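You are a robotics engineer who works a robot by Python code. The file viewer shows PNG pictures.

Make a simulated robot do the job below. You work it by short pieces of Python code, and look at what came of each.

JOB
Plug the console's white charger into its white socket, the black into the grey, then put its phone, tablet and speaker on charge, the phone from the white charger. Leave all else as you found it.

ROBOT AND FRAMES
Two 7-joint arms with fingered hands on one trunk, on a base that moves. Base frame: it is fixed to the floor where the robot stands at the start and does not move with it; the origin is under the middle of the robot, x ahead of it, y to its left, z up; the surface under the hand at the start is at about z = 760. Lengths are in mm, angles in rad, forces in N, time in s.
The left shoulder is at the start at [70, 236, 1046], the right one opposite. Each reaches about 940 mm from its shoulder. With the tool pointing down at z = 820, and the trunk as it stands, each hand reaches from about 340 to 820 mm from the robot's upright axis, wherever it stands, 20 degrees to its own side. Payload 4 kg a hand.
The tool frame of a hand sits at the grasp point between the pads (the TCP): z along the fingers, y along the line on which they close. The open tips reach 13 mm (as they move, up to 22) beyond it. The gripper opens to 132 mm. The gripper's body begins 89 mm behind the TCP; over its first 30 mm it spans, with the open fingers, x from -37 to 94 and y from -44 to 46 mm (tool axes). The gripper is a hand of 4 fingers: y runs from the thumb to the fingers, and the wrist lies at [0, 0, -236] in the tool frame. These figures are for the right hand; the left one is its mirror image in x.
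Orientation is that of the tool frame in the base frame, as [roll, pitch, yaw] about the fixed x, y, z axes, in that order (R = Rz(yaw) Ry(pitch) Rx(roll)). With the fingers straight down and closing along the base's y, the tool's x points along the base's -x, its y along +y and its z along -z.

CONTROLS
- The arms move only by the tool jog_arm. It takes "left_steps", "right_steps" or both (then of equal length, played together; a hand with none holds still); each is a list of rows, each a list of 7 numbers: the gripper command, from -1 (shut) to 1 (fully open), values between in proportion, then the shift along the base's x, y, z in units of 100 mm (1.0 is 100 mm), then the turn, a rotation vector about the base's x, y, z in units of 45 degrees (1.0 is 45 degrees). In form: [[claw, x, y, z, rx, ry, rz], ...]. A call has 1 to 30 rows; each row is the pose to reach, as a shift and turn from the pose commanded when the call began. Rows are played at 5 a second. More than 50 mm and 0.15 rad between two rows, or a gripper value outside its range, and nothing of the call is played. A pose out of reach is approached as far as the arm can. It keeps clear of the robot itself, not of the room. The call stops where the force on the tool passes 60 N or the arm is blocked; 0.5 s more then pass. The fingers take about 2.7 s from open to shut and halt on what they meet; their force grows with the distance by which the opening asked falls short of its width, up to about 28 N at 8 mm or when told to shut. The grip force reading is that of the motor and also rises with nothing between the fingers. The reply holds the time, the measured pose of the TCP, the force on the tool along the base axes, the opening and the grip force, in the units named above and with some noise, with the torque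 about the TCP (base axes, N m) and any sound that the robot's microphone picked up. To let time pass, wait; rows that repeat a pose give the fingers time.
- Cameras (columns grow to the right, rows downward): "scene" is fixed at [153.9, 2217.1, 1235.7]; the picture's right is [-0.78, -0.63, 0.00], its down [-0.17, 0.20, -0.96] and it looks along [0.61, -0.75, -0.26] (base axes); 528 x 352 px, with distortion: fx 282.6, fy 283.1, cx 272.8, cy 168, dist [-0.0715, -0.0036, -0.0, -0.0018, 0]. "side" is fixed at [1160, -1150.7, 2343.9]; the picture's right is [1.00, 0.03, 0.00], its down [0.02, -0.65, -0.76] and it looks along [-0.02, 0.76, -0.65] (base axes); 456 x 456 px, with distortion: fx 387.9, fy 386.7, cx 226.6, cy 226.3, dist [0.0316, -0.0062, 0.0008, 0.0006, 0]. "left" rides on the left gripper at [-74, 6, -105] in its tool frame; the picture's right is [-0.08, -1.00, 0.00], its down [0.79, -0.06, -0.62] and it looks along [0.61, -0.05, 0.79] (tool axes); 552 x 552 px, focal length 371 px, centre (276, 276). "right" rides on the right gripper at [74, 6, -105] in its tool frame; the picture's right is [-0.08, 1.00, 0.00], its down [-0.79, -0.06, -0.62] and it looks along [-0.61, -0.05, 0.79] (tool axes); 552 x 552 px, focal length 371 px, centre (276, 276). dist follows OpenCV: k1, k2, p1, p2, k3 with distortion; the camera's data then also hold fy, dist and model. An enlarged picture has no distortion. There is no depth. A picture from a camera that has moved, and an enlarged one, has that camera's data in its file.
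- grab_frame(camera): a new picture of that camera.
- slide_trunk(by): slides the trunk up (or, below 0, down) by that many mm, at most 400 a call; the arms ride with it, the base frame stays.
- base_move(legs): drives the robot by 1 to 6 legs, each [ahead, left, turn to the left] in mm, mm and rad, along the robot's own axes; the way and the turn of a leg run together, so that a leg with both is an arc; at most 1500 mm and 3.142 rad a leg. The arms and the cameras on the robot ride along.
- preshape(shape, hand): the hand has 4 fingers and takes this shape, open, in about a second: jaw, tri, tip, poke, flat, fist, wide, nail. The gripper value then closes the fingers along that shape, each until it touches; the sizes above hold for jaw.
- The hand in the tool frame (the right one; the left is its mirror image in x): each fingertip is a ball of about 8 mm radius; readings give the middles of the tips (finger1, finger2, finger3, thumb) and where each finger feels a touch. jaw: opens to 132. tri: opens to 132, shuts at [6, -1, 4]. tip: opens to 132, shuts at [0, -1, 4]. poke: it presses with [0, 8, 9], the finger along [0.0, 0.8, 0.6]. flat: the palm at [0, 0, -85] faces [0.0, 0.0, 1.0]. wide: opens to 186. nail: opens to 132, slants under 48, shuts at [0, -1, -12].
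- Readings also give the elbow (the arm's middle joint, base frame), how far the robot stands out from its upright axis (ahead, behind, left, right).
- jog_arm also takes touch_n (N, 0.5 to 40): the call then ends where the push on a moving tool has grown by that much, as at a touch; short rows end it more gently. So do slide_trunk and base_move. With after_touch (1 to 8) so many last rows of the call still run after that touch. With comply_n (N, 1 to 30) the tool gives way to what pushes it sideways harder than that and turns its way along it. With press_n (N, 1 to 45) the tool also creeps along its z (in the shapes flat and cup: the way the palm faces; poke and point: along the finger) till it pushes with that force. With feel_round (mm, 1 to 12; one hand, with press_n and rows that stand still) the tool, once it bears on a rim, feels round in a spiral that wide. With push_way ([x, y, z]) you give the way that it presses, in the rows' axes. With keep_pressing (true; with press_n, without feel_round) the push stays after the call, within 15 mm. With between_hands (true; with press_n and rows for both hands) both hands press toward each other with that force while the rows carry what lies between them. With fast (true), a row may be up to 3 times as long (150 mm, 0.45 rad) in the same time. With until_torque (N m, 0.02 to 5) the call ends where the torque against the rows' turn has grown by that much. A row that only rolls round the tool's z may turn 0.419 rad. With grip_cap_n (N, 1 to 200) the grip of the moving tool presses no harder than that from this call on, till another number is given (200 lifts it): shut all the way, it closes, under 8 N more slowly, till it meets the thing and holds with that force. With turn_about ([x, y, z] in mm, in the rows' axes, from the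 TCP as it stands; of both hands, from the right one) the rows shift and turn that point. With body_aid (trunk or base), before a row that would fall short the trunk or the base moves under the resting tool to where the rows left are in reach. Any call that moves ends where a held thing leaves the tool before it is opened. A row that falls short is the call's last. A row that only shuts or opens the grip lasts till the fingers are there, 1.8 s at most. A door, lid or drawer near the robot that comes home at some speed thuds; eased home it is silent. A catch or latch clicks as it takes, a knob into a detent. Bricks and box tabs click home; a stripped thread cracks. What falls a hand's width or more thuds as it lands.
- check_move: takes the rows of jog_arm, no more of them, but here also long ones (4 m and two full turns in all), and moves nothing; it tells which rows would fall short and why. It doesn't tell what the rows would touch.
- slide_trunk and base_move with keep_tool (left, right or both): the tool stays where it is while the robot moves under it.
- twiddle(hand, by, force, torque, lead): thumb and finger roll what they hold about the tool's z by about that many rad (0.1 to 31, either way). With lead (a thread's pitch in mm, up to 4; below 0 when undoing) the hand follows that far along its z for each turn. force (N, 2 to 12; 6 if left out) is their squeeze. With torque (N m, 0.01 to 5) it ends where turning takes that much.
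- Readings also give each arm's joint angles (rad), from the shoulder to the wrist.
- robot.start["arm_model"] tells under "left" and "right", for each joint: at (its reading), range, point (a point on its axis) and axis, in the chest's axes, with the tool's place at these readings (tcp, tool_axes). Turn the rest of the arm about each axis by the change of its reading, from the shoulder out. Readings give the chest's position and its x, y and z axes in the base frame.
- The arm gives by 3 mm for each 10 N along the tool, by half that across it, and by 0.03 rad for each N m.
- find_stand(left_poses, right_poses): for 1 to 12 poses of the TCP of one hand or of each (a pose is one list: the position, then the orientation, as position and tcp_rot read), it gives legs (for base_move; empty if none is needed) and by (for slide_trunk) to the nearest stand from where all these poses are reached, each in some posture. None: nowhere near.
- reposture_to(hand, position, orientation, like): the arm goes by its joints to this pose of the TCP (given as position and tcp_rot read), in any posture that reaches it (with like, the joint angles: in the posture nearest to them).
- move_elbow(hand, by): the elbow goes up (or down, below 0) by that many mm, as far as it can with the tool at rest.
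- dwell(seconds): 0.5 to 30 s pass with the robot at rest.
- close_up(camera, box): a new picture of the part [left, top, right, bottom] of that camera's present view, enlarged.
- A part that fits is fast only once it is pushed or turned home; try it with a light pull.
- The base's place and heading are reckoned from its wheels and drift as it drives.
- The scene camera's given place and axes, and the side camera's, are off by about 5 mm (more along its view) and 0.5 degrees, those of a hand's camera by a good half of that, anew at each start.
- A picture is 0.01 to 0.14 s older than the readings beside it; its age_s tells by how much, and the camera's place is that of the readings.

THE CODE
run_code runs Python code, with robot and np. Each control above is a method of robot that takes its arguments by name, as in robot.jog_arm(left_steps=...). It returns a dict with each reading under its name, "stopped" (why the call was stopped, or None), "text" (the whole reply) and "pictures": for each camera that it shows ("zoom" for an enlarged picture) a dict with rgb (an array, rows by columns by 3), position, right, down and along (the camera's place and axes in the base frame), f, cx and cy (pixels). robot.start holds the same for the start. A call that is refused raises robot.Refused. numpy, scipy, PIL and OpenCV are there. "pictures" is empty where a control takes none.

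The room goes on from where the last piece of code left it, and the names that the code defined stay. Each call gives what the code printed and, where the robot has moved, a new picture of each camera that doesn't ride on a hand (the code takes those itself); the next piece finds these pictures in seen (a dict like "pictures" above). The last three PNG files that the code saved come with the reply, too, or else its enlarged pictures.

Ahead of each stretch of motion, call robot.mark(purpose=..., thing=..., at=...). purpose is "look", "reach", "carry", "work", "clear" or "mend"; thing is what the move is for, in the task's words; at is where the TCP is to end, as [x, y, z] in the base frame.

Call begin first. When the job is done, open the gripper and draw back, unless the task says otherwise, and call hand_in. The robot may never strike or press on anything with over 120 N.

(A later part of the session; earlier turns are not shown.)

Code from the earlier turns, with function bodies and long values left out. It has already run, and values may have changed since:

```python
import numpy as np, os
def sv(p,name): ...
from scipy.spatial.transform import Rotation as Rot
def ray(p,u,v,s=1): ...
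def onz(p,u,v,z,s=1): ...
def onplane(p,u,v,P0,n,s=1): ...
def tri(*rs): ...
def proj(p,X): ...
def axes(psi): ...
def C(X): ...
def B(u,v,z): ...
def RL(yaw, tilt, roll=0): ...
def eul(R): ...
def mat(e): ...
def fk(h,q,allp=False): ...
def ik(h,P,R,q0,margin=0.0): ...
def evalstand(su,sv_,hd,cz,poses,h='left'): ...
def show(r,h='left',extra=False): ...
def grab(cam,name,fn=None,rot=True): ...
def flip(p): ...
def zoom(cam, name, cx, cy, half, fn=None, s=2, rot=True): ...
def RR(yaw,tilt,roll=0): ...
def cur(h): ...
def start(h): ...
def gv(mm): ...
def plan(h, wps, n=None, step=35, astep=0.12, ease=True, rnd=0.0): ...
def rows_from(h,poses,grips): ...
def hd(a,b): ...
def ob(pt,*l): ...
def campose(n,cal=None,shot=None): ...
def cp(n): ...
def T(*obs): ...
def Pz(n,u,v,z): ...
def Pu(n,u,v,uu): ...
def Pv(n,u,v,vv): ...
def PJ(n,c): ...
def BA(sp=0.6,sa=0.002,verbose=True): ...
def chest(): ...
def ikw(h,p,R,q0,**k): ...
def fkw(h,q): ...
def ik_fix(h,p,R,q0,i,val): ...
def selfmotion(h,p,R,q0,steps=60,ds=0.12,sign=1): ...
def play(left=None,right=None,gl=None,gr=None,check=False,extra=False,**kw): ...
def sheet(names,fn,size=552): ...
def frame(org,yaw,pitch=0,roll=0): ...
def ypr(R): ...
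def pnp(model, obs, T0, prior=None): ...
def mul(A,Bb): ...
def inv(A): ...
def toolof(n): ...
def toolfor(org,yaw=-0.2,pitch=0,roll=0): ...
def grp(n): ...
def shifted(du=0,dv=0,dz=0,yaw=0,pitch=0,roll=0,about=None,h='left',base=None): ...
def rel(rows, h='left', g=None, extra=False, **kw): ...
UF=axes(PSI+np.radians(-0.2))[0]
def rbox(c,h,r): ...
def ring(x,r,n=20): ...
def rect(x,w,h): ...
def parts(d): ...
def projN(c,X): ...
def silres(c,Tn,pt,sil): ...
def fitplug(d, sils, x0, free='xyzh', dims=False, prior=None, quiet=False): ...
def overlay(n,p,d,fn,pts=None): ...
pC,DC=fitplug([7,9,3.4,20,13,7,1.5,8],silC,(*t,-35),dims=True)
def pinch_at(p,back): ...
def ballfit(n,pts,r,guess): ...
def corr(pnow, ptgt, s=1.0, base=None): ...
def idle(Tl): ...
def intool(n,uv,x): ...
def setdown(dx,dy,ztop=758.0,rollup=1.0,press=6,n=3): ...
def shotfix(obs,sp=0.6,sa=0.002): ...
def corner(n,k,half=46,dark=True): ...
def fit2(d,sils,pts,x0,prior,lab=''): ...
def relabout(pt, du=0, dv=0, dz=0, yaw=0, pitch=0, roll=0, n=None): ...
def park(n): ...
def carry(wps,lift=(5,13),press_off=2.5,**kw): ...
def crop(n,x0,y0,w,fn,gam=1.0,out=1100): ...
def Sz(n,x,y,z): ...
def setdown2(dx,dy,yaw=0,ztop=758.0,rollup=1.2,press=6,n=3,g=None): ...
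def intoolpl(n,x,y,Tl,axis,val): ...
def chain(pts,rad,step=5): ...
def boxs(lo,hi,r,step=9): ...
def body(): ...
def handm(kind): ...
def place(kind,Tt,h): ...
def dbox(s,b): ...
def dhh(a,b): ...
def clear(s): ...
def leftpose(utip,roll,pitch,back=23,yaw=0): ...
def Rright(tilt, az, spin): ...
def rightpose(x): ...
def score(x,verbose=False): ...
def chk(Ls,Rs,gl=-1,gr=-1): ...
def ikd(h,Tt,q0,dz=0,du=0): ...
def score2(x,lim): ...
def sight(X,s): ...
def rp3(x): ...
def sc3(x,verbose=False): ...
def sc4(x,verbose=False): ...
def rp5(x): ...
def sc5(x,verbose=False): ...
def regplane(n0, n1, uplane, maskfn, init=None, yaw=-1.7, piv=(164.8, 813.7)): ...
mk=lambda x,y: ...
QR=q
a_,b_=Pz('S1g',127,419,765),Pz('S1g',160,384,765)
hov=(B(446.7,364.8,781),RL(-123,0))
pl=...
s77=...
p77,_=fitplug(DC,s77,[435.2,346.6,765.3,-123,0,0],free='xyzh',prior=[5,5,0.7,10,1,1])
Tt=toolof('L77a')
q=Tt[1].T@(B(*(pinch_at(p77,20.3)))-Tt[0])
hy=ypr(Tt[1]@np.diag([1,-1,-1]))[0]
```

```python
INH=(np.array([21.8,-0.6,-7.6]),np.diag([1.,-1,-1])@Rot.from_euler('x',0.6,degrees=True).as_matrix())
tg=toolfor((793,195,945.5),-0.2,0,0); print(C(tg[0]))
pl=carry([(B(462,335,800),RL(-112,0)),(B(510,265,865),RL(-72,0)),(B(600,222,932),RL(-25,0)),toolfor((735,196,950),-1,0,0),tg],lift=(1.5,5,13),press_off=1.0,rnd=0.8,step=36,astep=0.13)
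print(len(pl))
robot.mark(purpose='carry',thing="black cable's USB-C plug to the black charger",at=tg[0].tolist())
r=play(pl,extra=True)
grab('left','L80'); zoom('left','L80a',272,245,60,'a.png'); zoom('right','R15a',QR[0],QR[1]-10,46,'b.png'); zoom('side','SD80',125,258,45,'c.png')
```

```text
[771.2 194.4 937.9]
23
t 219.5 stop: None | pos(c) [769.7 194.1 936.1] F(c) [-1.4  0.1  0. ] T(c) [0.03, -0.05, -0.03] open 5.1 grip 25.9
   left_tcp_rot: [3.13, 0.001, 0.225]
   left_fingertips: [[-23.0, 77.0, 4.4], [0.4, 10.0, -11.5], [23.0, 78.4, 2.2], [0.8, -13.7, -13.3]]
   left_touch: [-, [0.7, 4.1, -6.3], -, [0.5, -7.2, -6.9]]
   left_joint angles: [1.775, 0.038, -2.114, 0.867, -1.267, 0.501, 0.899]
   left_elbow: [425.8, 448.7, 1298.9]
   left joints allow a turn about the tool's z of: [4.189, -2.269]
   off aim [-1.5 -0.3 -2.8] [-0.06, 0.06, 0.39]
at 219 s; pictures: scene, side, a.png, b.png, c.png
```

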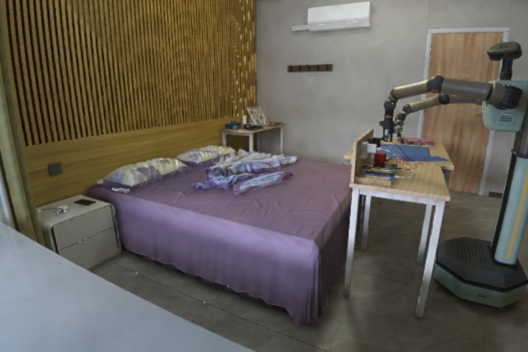

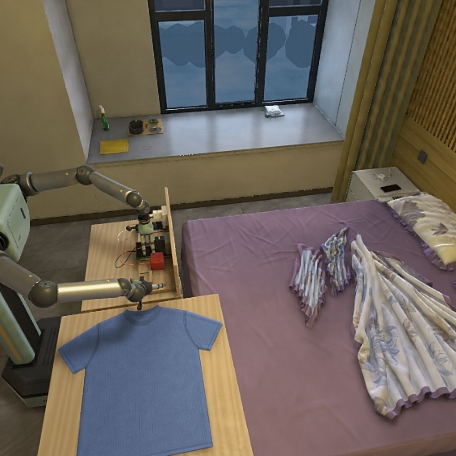

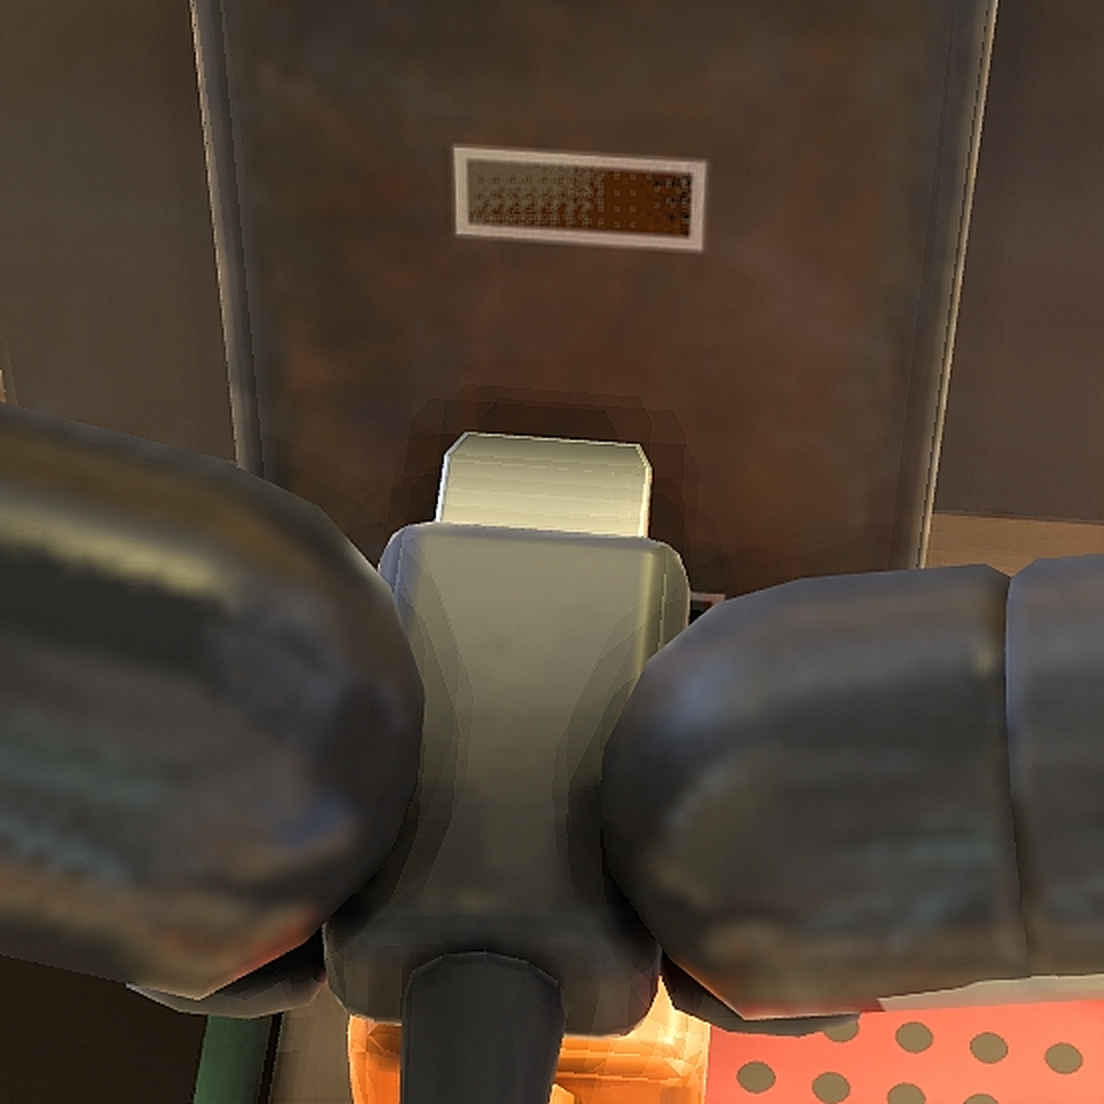

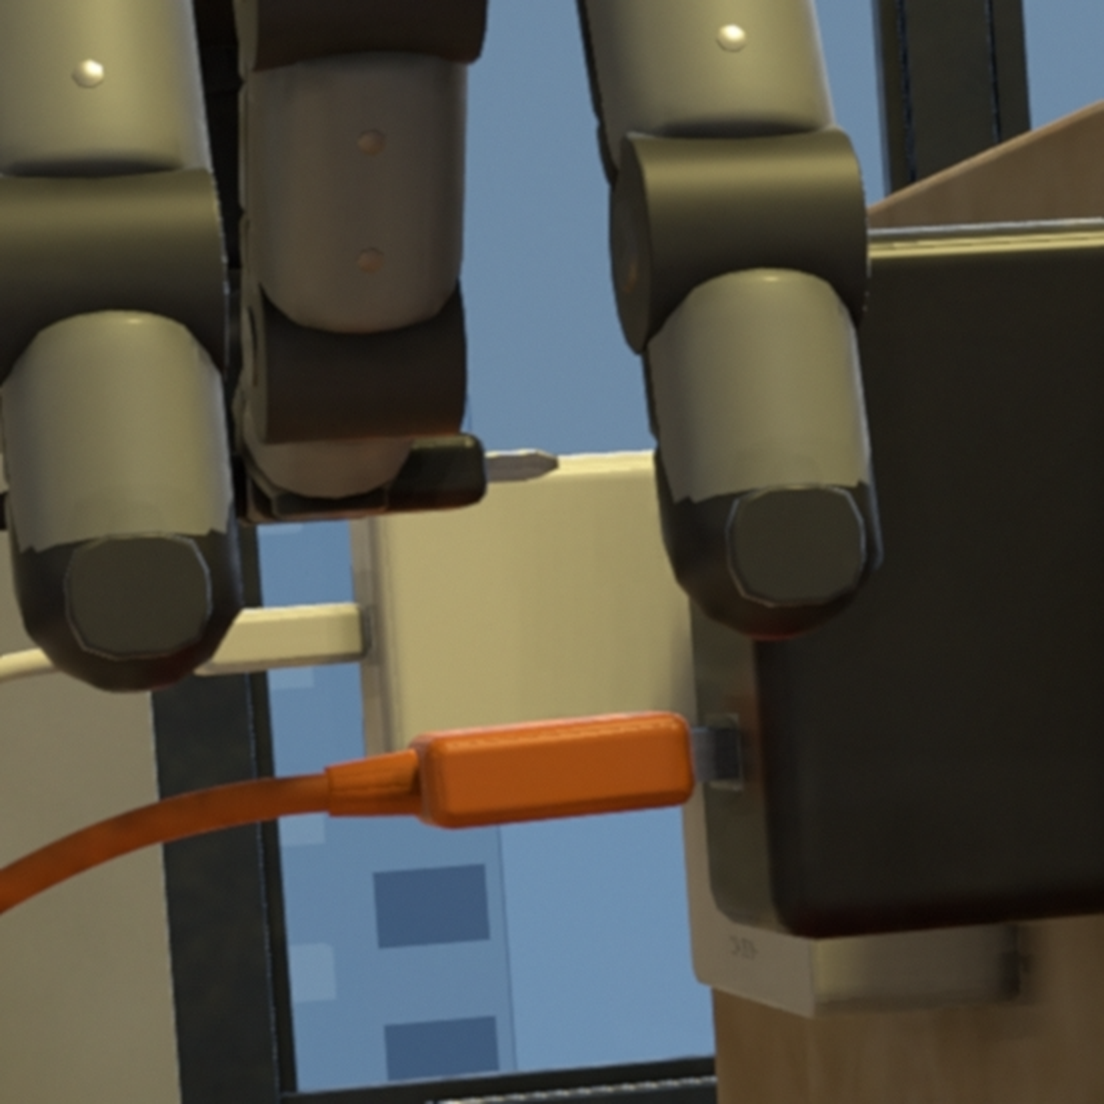

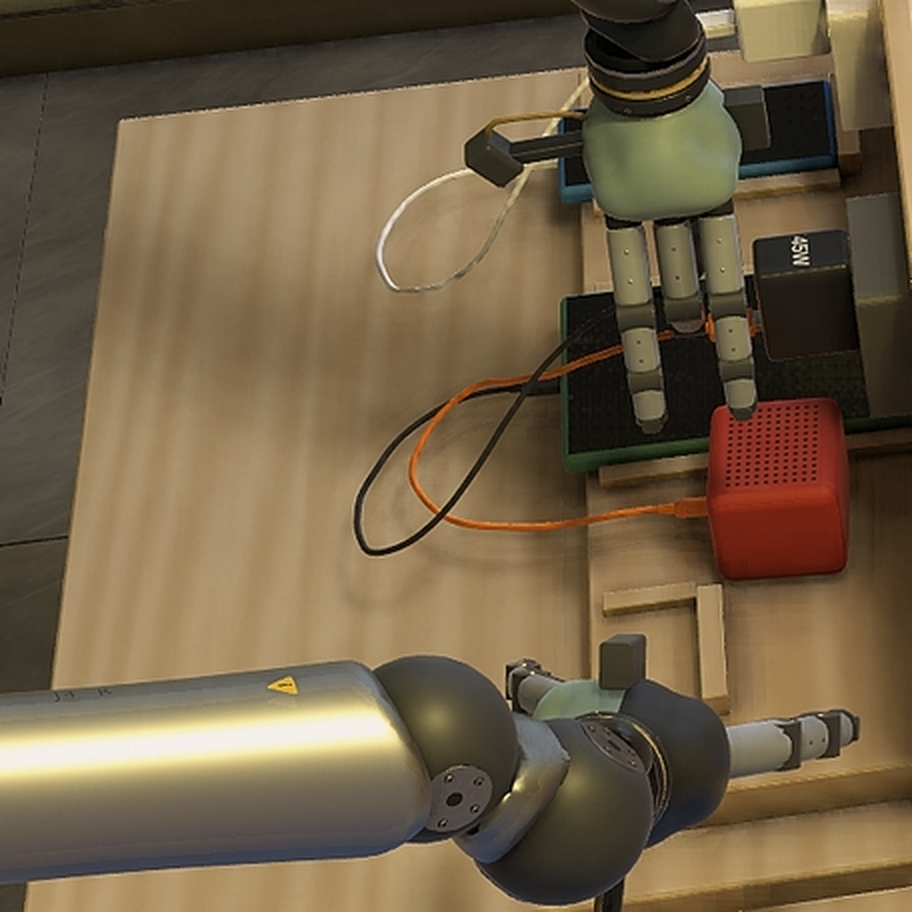

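```python
s80={'L80a':{'m':[(466,433),(555,438),(638,445),(444,455),(436,520),(652,468),(647,535)],'b':[(405,526),(379,562),(325,940),(328,995),(350,1017),(620,1036),(648,1012),(661,965),(690,595),(670,545),(530,528)],'r':[(403,985),(401,1100),(565,1000),(552,1100)]},
'R15a':{'m':[(495,452),(540,449),(558,459),(557,468),(535,479),(495,482)],'b':[(470,434),(484,445),(487,490),(475,503),(400,511),(260,522)]}}
Tn=mul(toolof('L80a'),INH); x0=list(C(Tn[0]))+[0,0,0]; print(np.round(x0,1))
pa,_=fitplug(DC,{'L80a':s80['L80a']},x0,free='xyzhpr',prior=[3,3,3,3,3,3])
for uu in (803.5,804.5,805.5):
    cs=[Pu('L80a',*x,uu) for x in [(453,145),(708,160),(703,253),(455,236)]]
    print(uu,np.mean(cs,0).round(2),round(cs[0][1]-cs[1][1],2),round(cs[0][2]-cs[3][2],2),round(cs[0][2]-cs[1][2],2))
print('R port',Pv('R15a',699,441,195),'R tip',Pv('R15a',557,463.5,192.5),Pv('R15a',495,467,192))
print('R pitch',Pv('R15a',475,503,190),Pv('R15a',260,522,190))
```

```text
[789.1 196.6 943.5   0.    0.    0. ]
fit rms 1.59 pose [788.34, 196.78, 944.67, 0.02, -0.26, -0.29] sd [0.27, 0.04, 0.25, 0.1, 0.4, 0.69] 
803.5 [803.5 196.9 944.6] 10.87 5.12 -0.06
804.5 [804.5 197.  943.7] 10.97 5.16 -0.06
805.5 [805.5 197.1 942.8] 11.06 5.21 -0.06
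R port [805.  195.  944.9] R tip [791.5 192.5 943.5] [785.8 192.  943.5]
R pitch [783.5 190.  940.3] [764.6 190.  939.8]
at 219 s; pictures: none, as the robot has not moved
```

```python
INH=mul(inv(toolof('L80a')),frame(pa[:3],*pa[3:]))
r=rel([(4,0,0.6),(9,0,1.2),(11.2,0,1.4)])
zoom('left','L81a',272,245,60,'a.png'); zoom('right','R16a',QR[0],QR[1]-10,46,'b.png')
```

```text
t 220.4 stop: None | pos(c) [781.1 195.2 937.7] F(c) [ 0.3  0.3 -0.2] T(c) [-0.01, 0.0, 0.01] open 5.1 grip 26.3
   left_touch: [-, [-0.1, 3.6, -5.7], -, [0.4, -8.2, -7.6]]
   left joints allow a turn about the tool's z of: [4.189, -2.269]
at 220 s; pictures: scene, side, a.png, b.png
```

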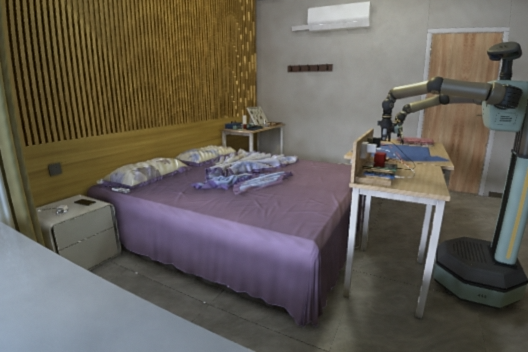

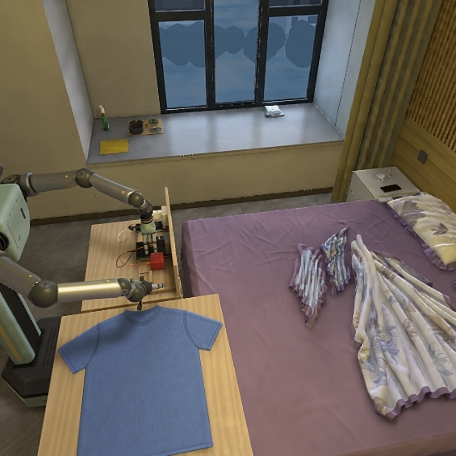

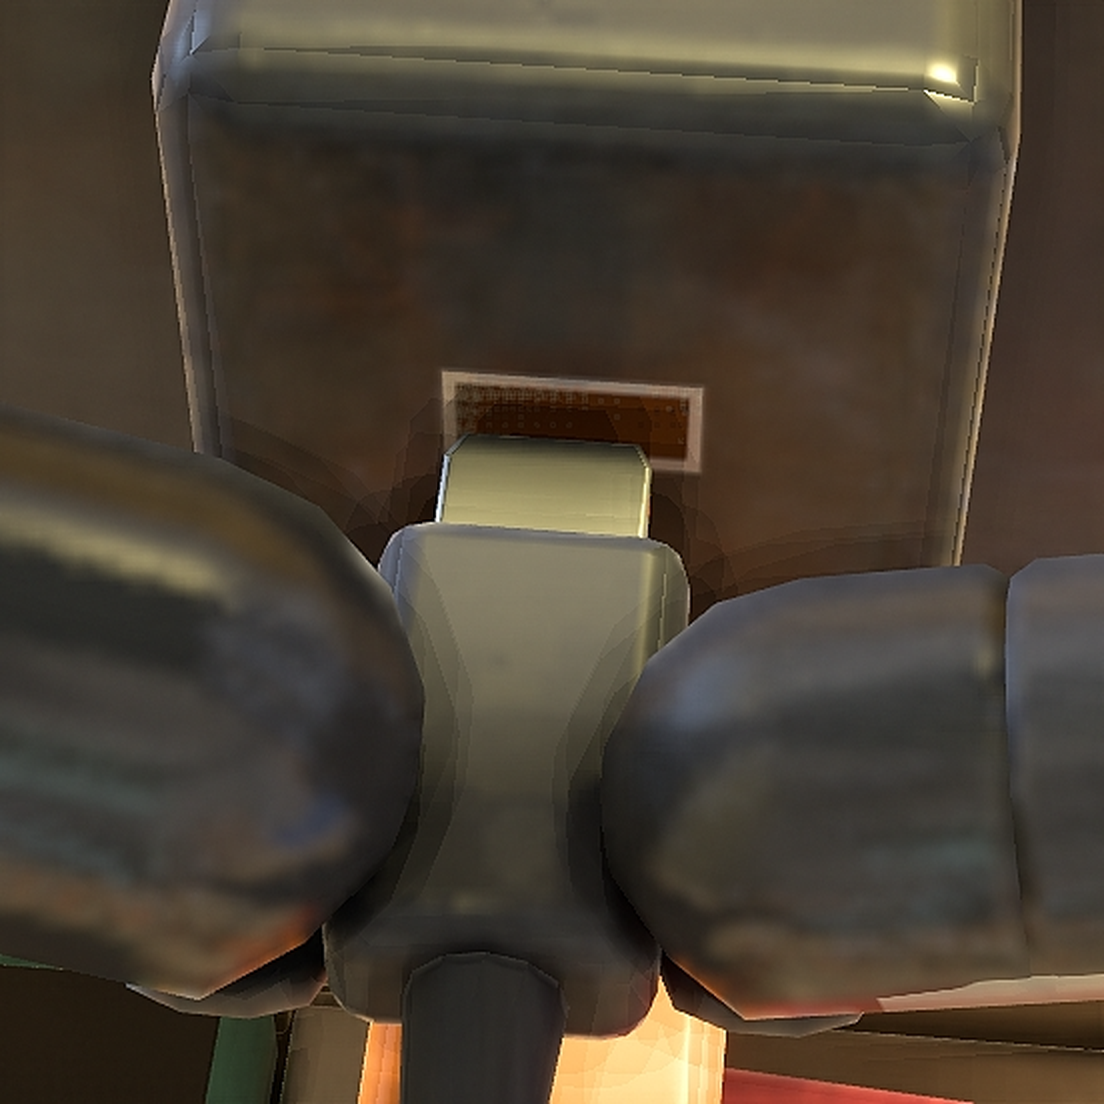

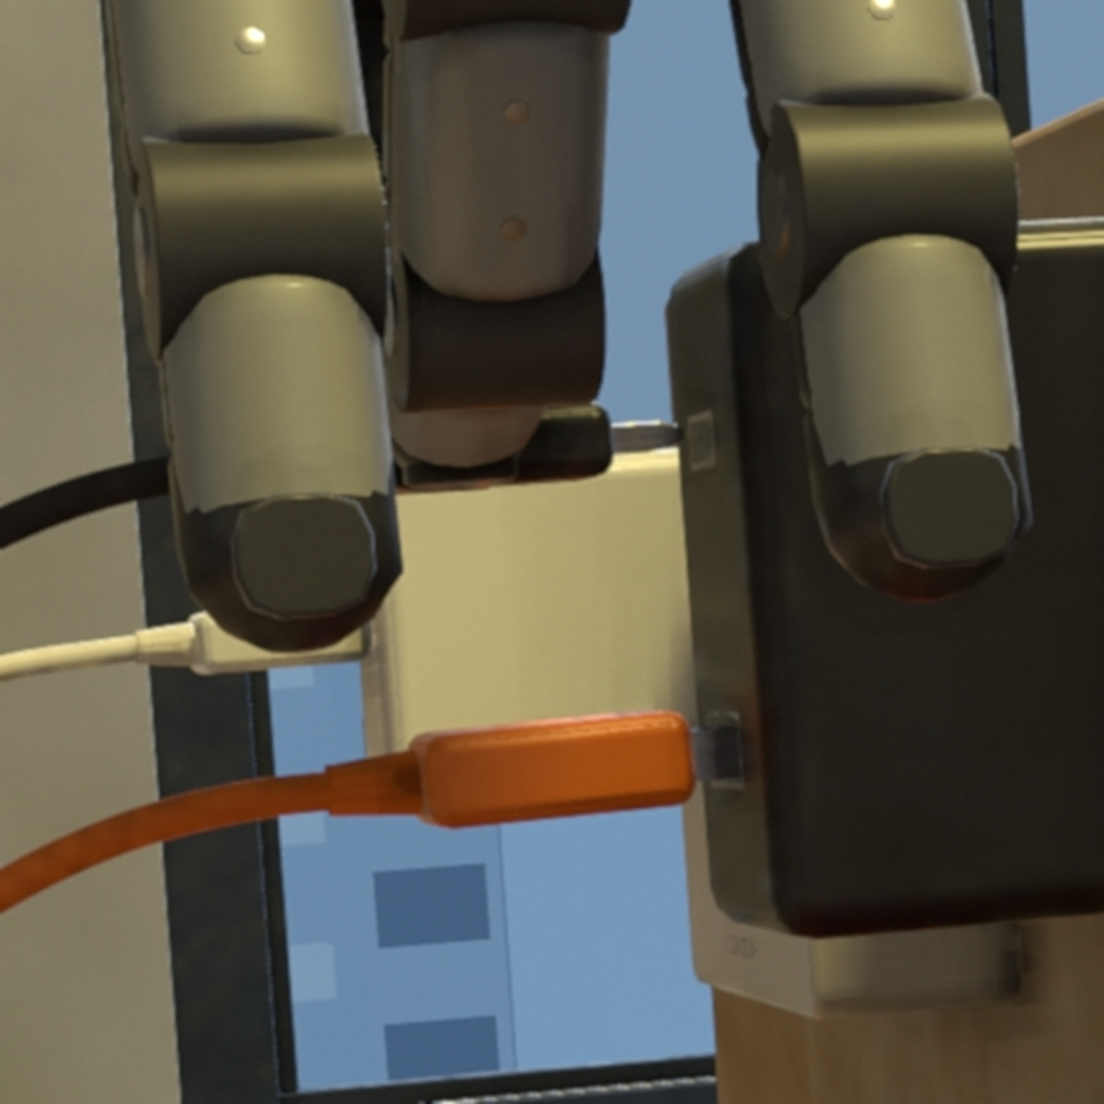

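```python
robot.mark(purpose='work',thing="black cable's USB-C plug into the black charger's upper port",at=(cur('left')[0]+B(8.5,-0.8,-0.5)).tolist())
r=rel([(0.2,-0.85,-0.55),(1.3,-0.85,-0.55),(3,-0.85,-0.55),(4.6,-0.85,-0.55)],touch_n=4)
zoom('left','L82a',272,245,60,'a.png'); zoom('right','R17a',QR[0],QR[1]-10,46,'b.png')
```

```text
t 222.0 stop: stopped in row 4 (left hand): the force on the tool changed by as much as was asked; the commanded pose now lies on the row's line, as far along as the tool got | pos(c) [786.1 194.4 937.5] F(c) [-3.3  1.1  0.5] T(c) [0.0, -0.07, 0.04] open 4.9 grip 25.8
   left_touch: [-, [0.3, 4.2, -6.5], -, [-0.1, -6.7, -5.9]]
   left joints allow a turn about the tool's z of: [4.189, -2.269]
   stopped in row 4 (left hand): the force on the tool changed by as much as was asked; the commanded pose now lies on the row's line, as far along as the tool got
at 222 s; pictures: scene, side, a.png, b.png
```

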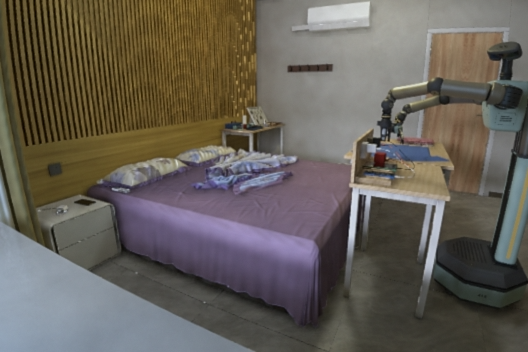

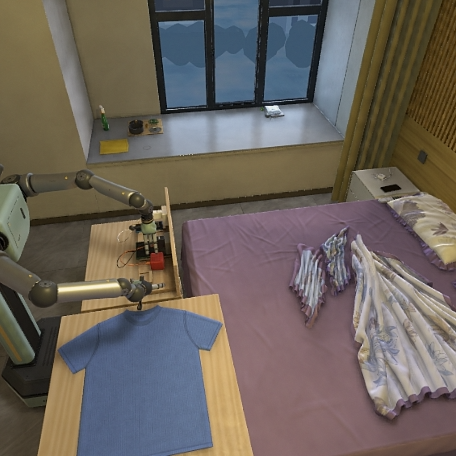

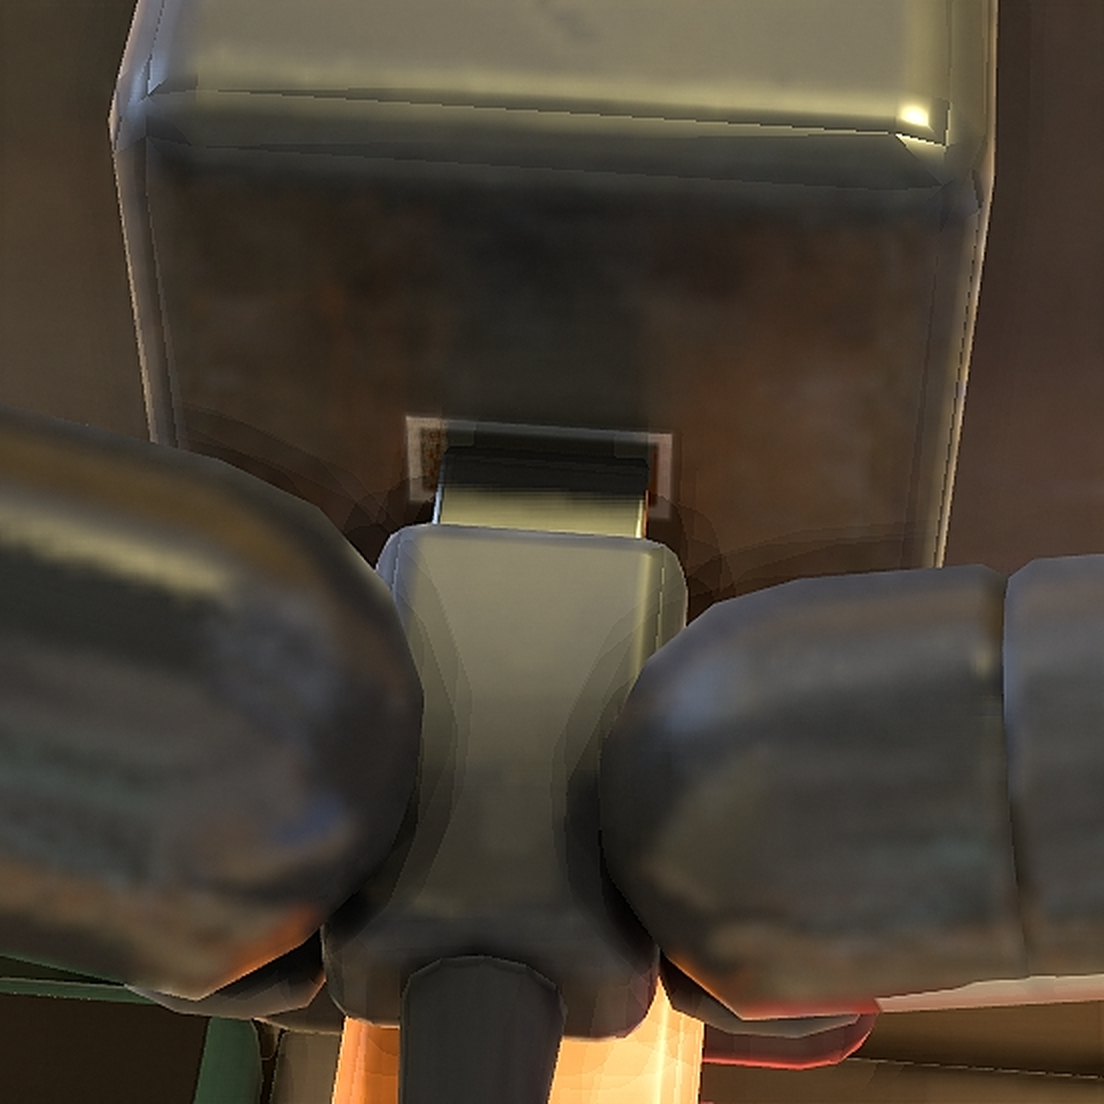

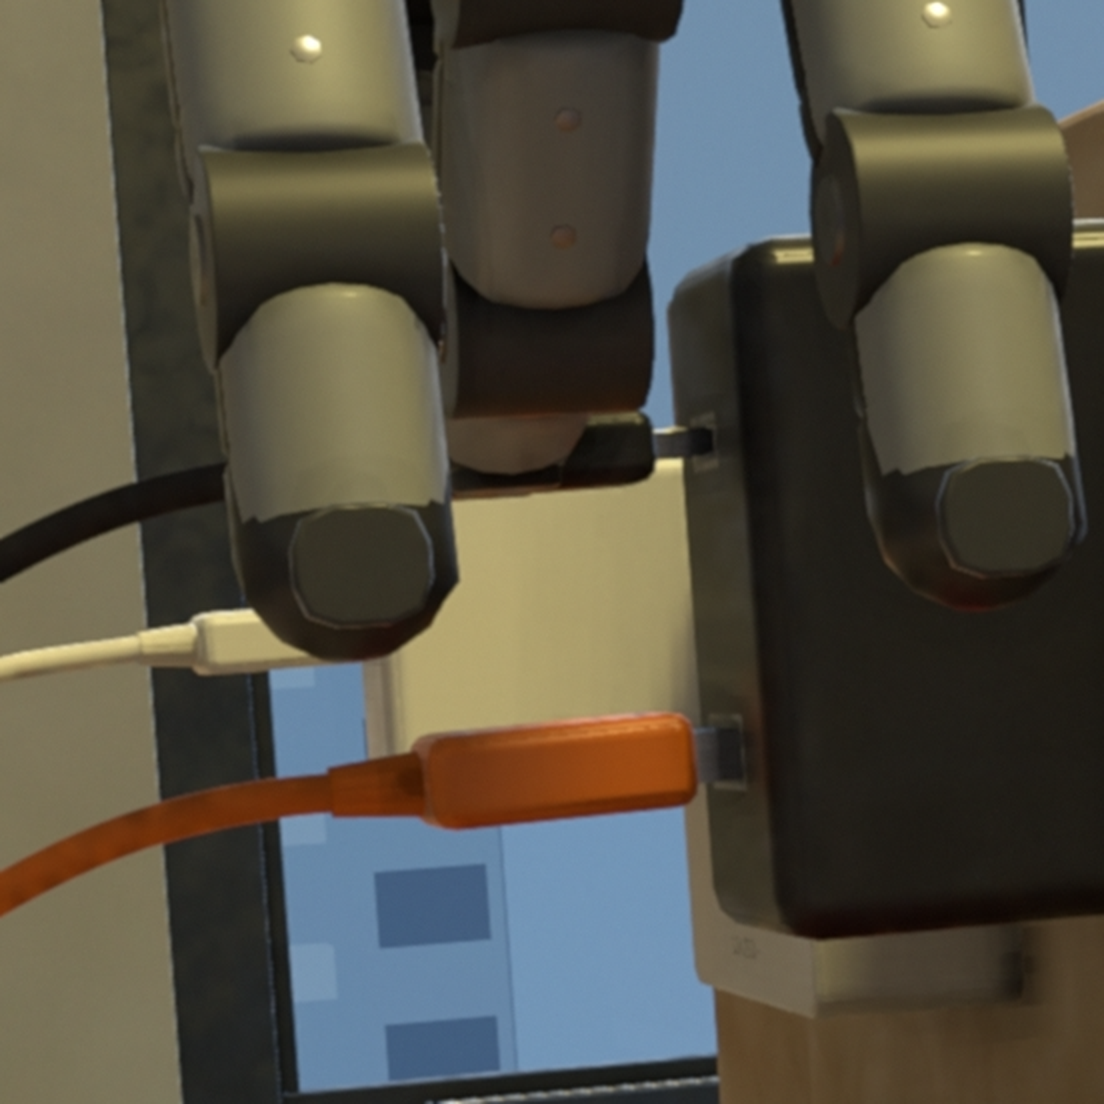

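```python
r=rel([(2.5,0.2,0),(4,0.2,0),(4.5,0.2,0),(4.5,0.2,0)],press_n=18,push_way=UF,extra=True)
zoom('left','L83a',272,245,60,'a.png'); zoom('right','R18a',QR[0],QR[1]-10,46,'b.png')
```

```text
t 223.1 stop: None | pos(c) [792.  195.2 938. ] F(c) [-12.5   0.6  -0.5] T(c) [-0.01, -0.09, 0.05] open 4.9 grip 25.9
   left_tcp_rot: [3.133, 0.002, 0.225]
   left_fingertips: [[-23.0, 77.0, 4.4], [0.2, 9.0, -11.0], [23.0, 78.4, 2.2], [0.8, -13.7, -13.3]]
   left_touch: [-, [1.0, 3.8, -5.8], -, [0.0, -7.9, -5.5]]
   left_joint angles: [1.733, -0.099, -2.269, 0.59, -1.265, 0.686, 0.791]
   left_elbow: [431.0, 404.0, 1281.3]
   left joints allow a turn about the tool's z of: [4.189, -2.443]
   heard: snap
at 223 s; pictures: scene, side, a.png, b.png
```

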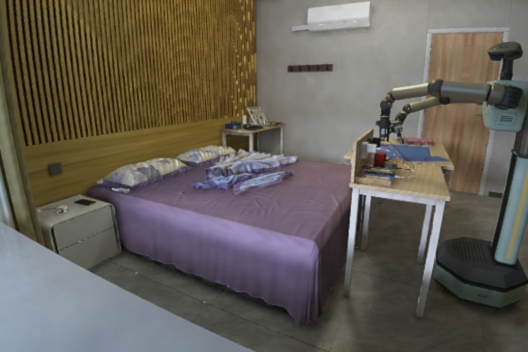

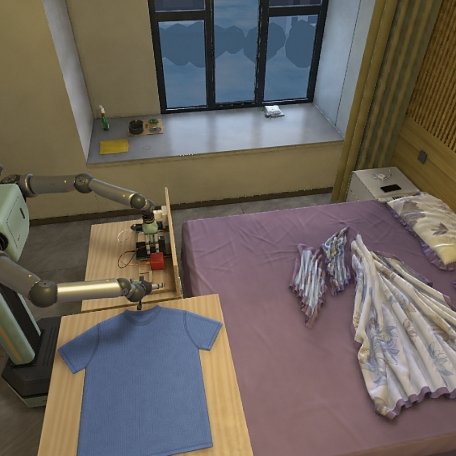

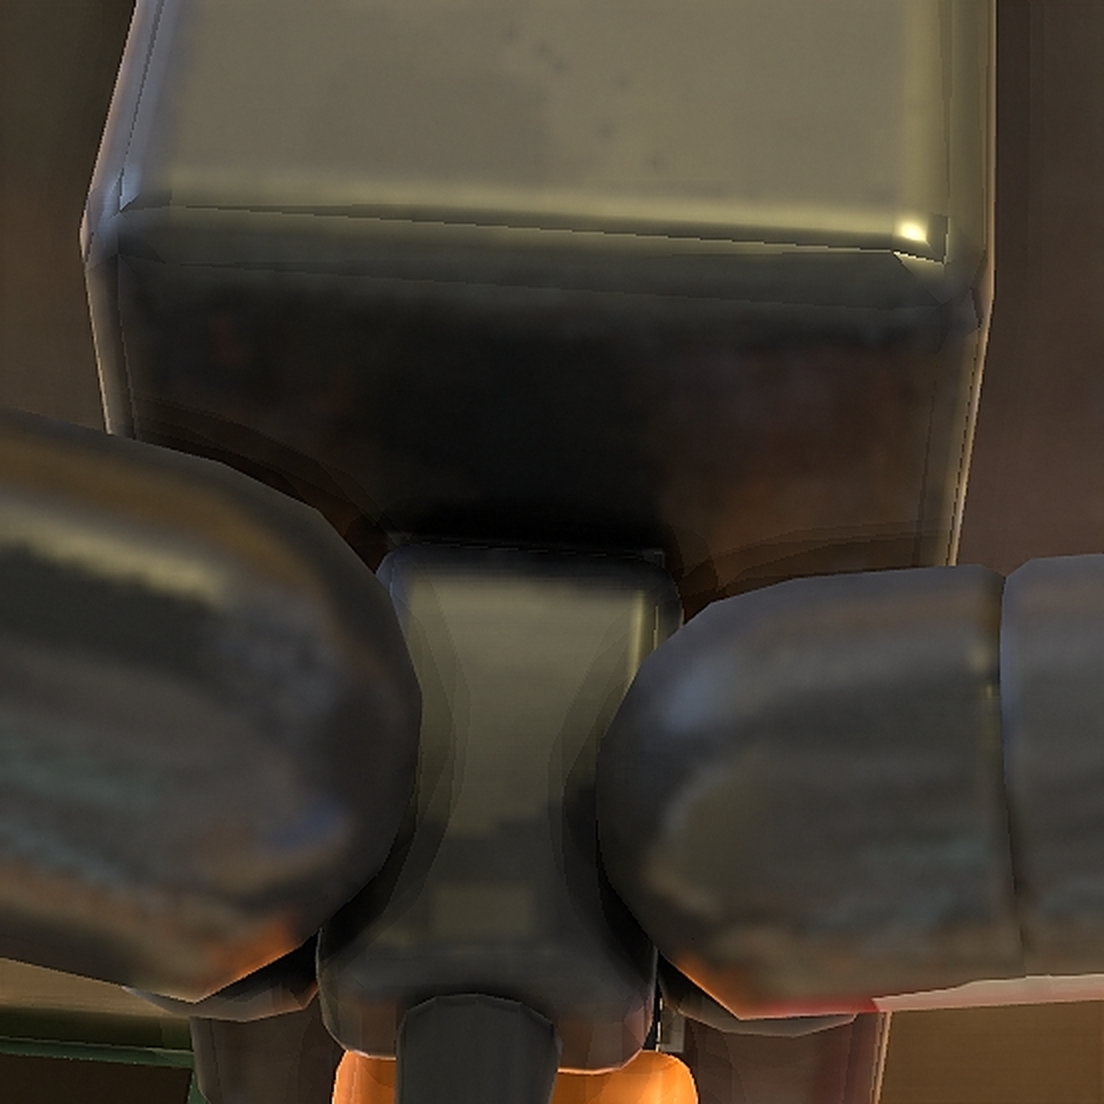

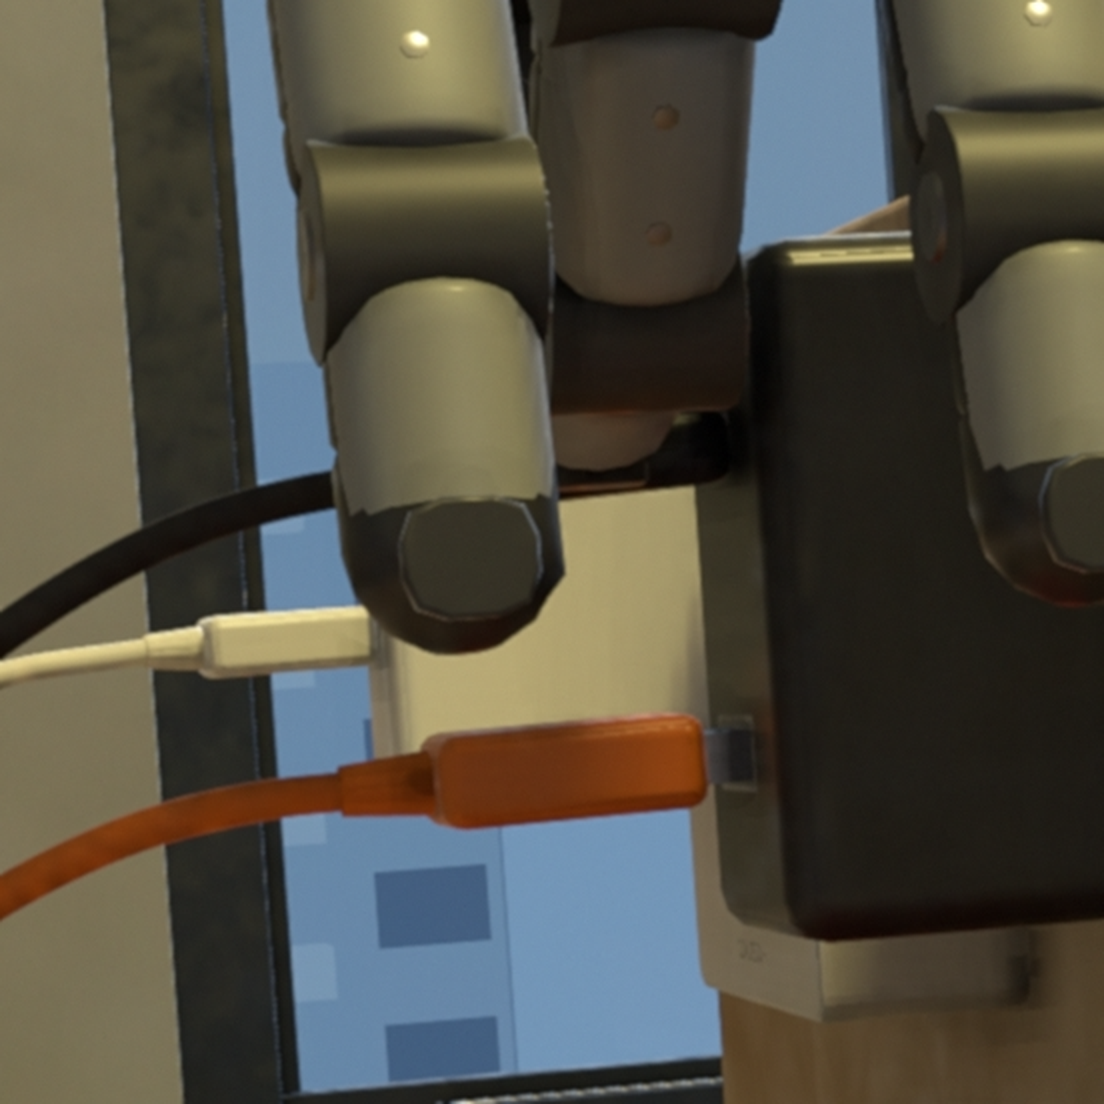

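```python
robot.mark(purpose='reach',thing="orange cable's USB-A plug in the lower port",at=B(786,194.5,906).tolist())
r=rel([(-5.5,0,0),(-5.5,0,0),(-7.5,-0.2,-10),(-9.5,-0.4,-24),(-10,-0.5,-31)],g=[-1,gv(27),gv(27),gv(27),gv(27)])
zoom('left','L84a',272,262,69,'a.png'); zoom('right','R19a',QR[0],QR[1]-10,46,'b.png')
```

```text
t 225.6 stop: None | pos(c) [785.2 194.  906.5] F(c) [ 0.3 -0.5 -0.6] T(c) [-0.01, -0.01, 0.01] open 27.4 grip 0.1
   left joints allow a turn about the tool's z of: [4.189, -2.443]
at 226 s; pictures: scene, side, a.png, b.png
```

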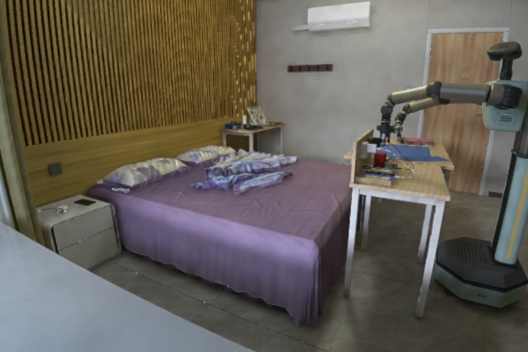

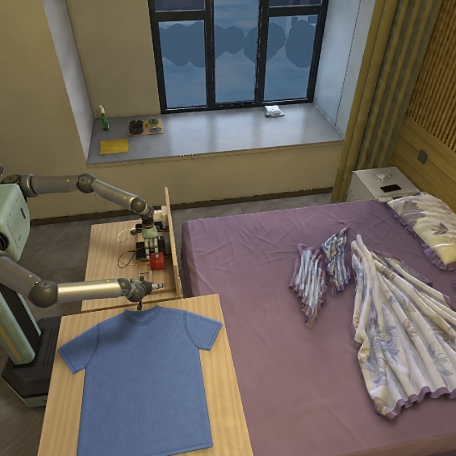

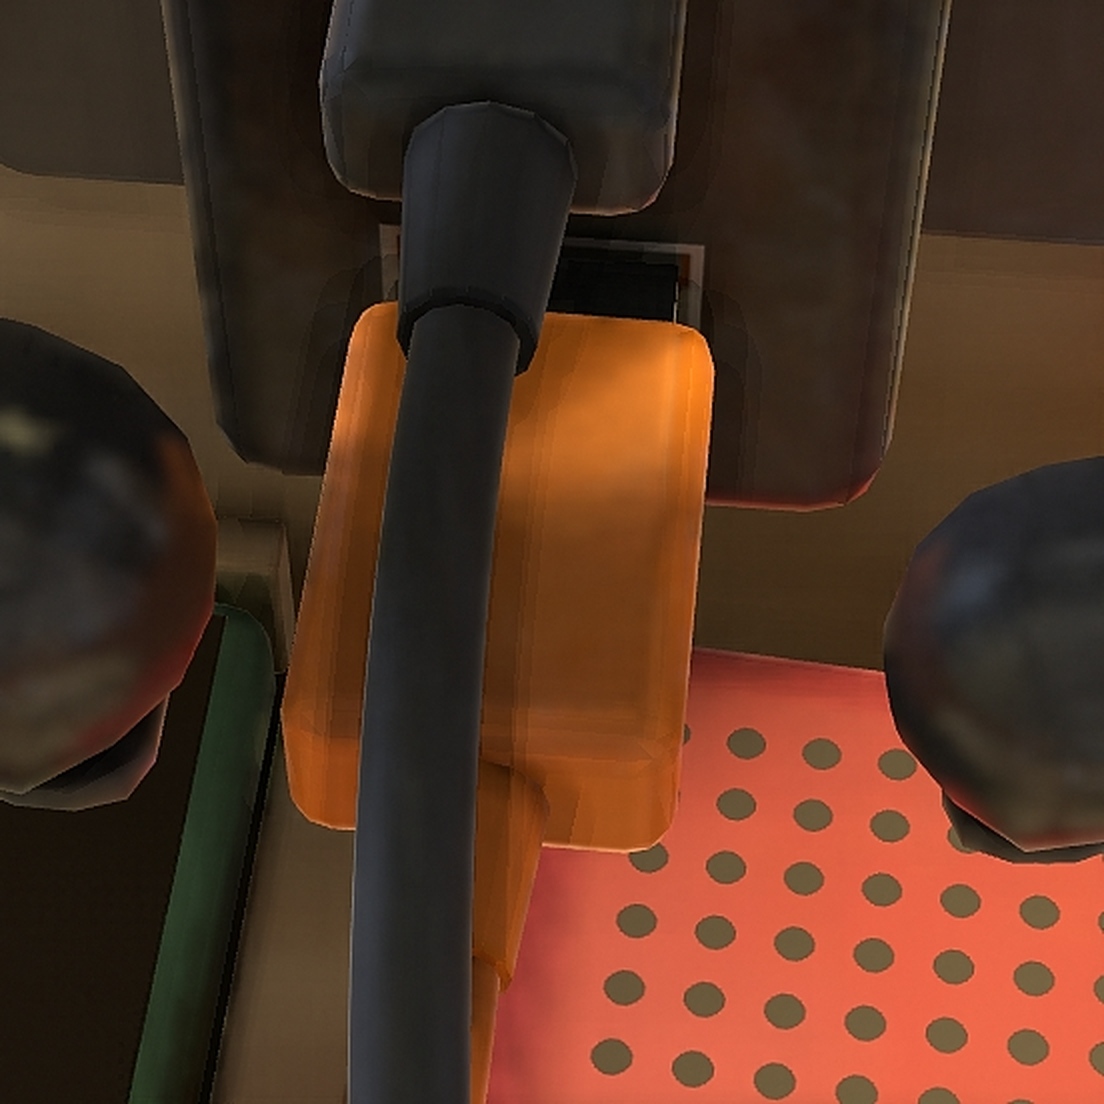

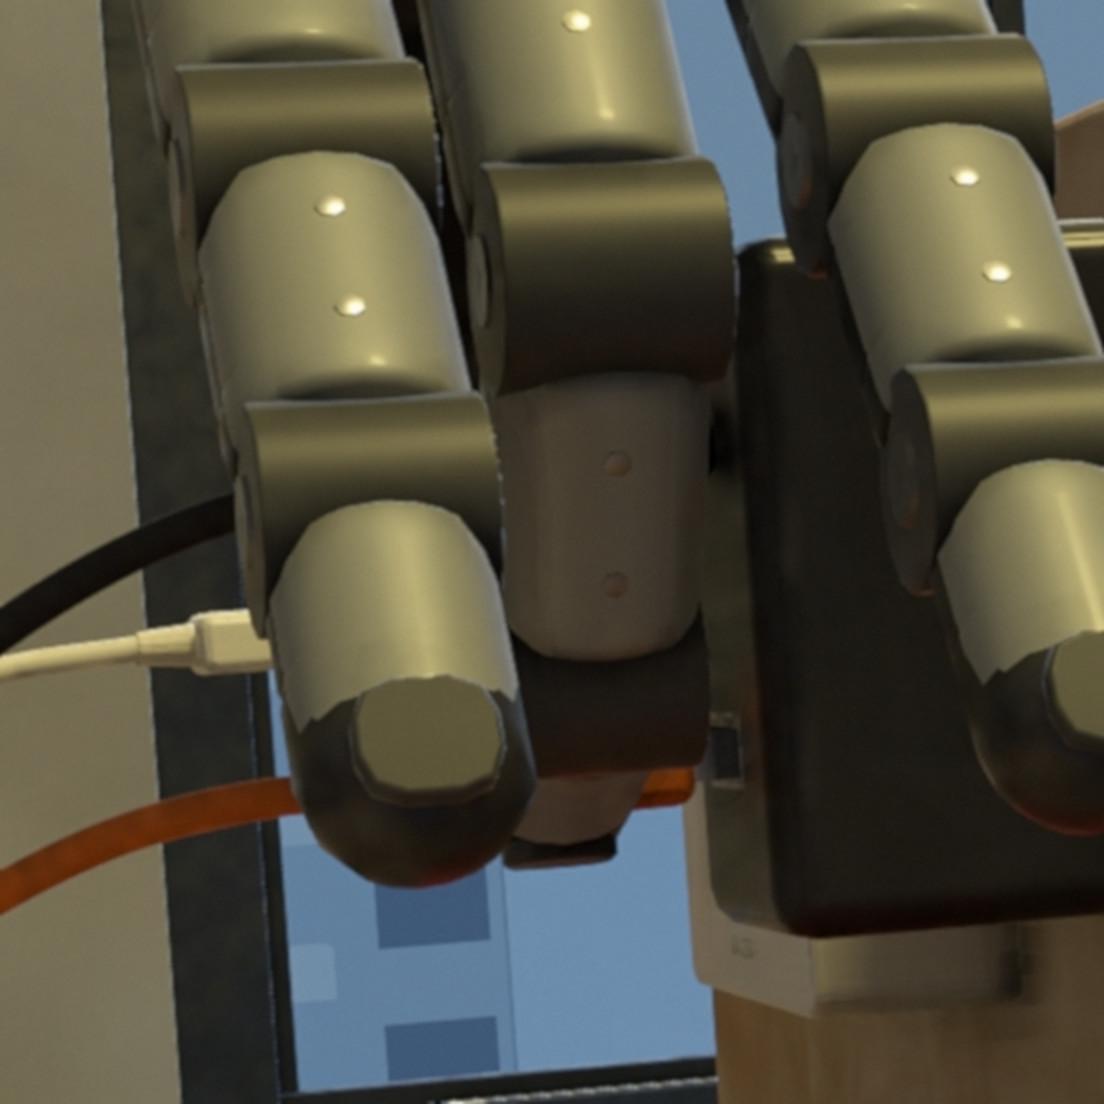

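```python
robot.mark(purpose='work',thing="orange cable's USB-A plug pressed home in the black charger",at=B(790,194.5,906.5).tolist())
r=rel([(0,0.5,0),(0,0.5,0),(0,0.5,0)],g=-1,grip_cap_n=28,extra=True)
zoom('left','L85a',272,262,69,'c.png')
if r['left_grasp_force']>15 and r['left_touch'] is not None:
    r=rel([(3,0,0),(5.5,0,0),(6,0,0),(6,0,0),(6,0,0)],press_n=19,push_way=UF,extra=True)
zoom('left','L86a',272,262,69,'a.png'); zoom('right','R20a',QR[0],QR[1]-10,46,'b.png')
```

```text
t 227.7 stop: None | pos(c) [786.1 193.5 905.3] F(c) [-0.6  2.6  0.1] T(c) [-0.06, 0.0, -0.01] open 9.4 grip 28.0
   left_tcp_rot: [3.131, -0.001, 0.224]
   left_mean force: [-0.48, 1.12, 0.26]
   left_fingertips: [[-23.7, 83.2, 0.8], [-0.6, 10.9, -11.4], [23.2, 82.5, 1.9], [0.6, -16.1, -12.9]]
   left_touch: [-, [-0.2, 5.8, -12.1], -, [0.7, -9.9, -13.0]]
   left_joint angles: [1.695, -0.045, -2.187, 0.677, -1.237, 0.562, 0.831]
   left_elbow: [431.3, 421.0, 1271.6]
   right_mean force: [-0.26, 0.35, -0.16]
   left joints allow a turn about the tool's z of: [4.189, -2.443]
t 228.8 stop: None | pos(c) [792.2 193.3 906.6] F(c) [-19.4   4.8   1.7] T(c) [-0.06, -0.26, 0.1] open 9.3 grip 28.1
   left_tcp_rot: [3.131, 0.004, 0.228]
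   left_mean force: [-19.03, -0.99, 1.39]
   left_fingertips: [[-23.1, 80.0, 3.7], [-0.6, 10.9, -11.4], [23.2, 78.8, 2.2], [0.6, -16.1, -12.9]]
   left_touch: [-, [-0.2, 6.5, -12.3], -, [0.4, -10.0, -13.1]]
   left_joint angles: [1.662, -0.129, -2.3, 0.518, -1.229, 0.689, 0.787]
   left_elbow: [434.1, 395.6, 1256.2]
   right_mean force: [-0.06, 0.08, 0.21]
   left joints allow a turn about the tool's z of: [4.014, -2.269]
   heard: snap
at 229 s; pictures: scene, side, c.png, a.png, b.png
```

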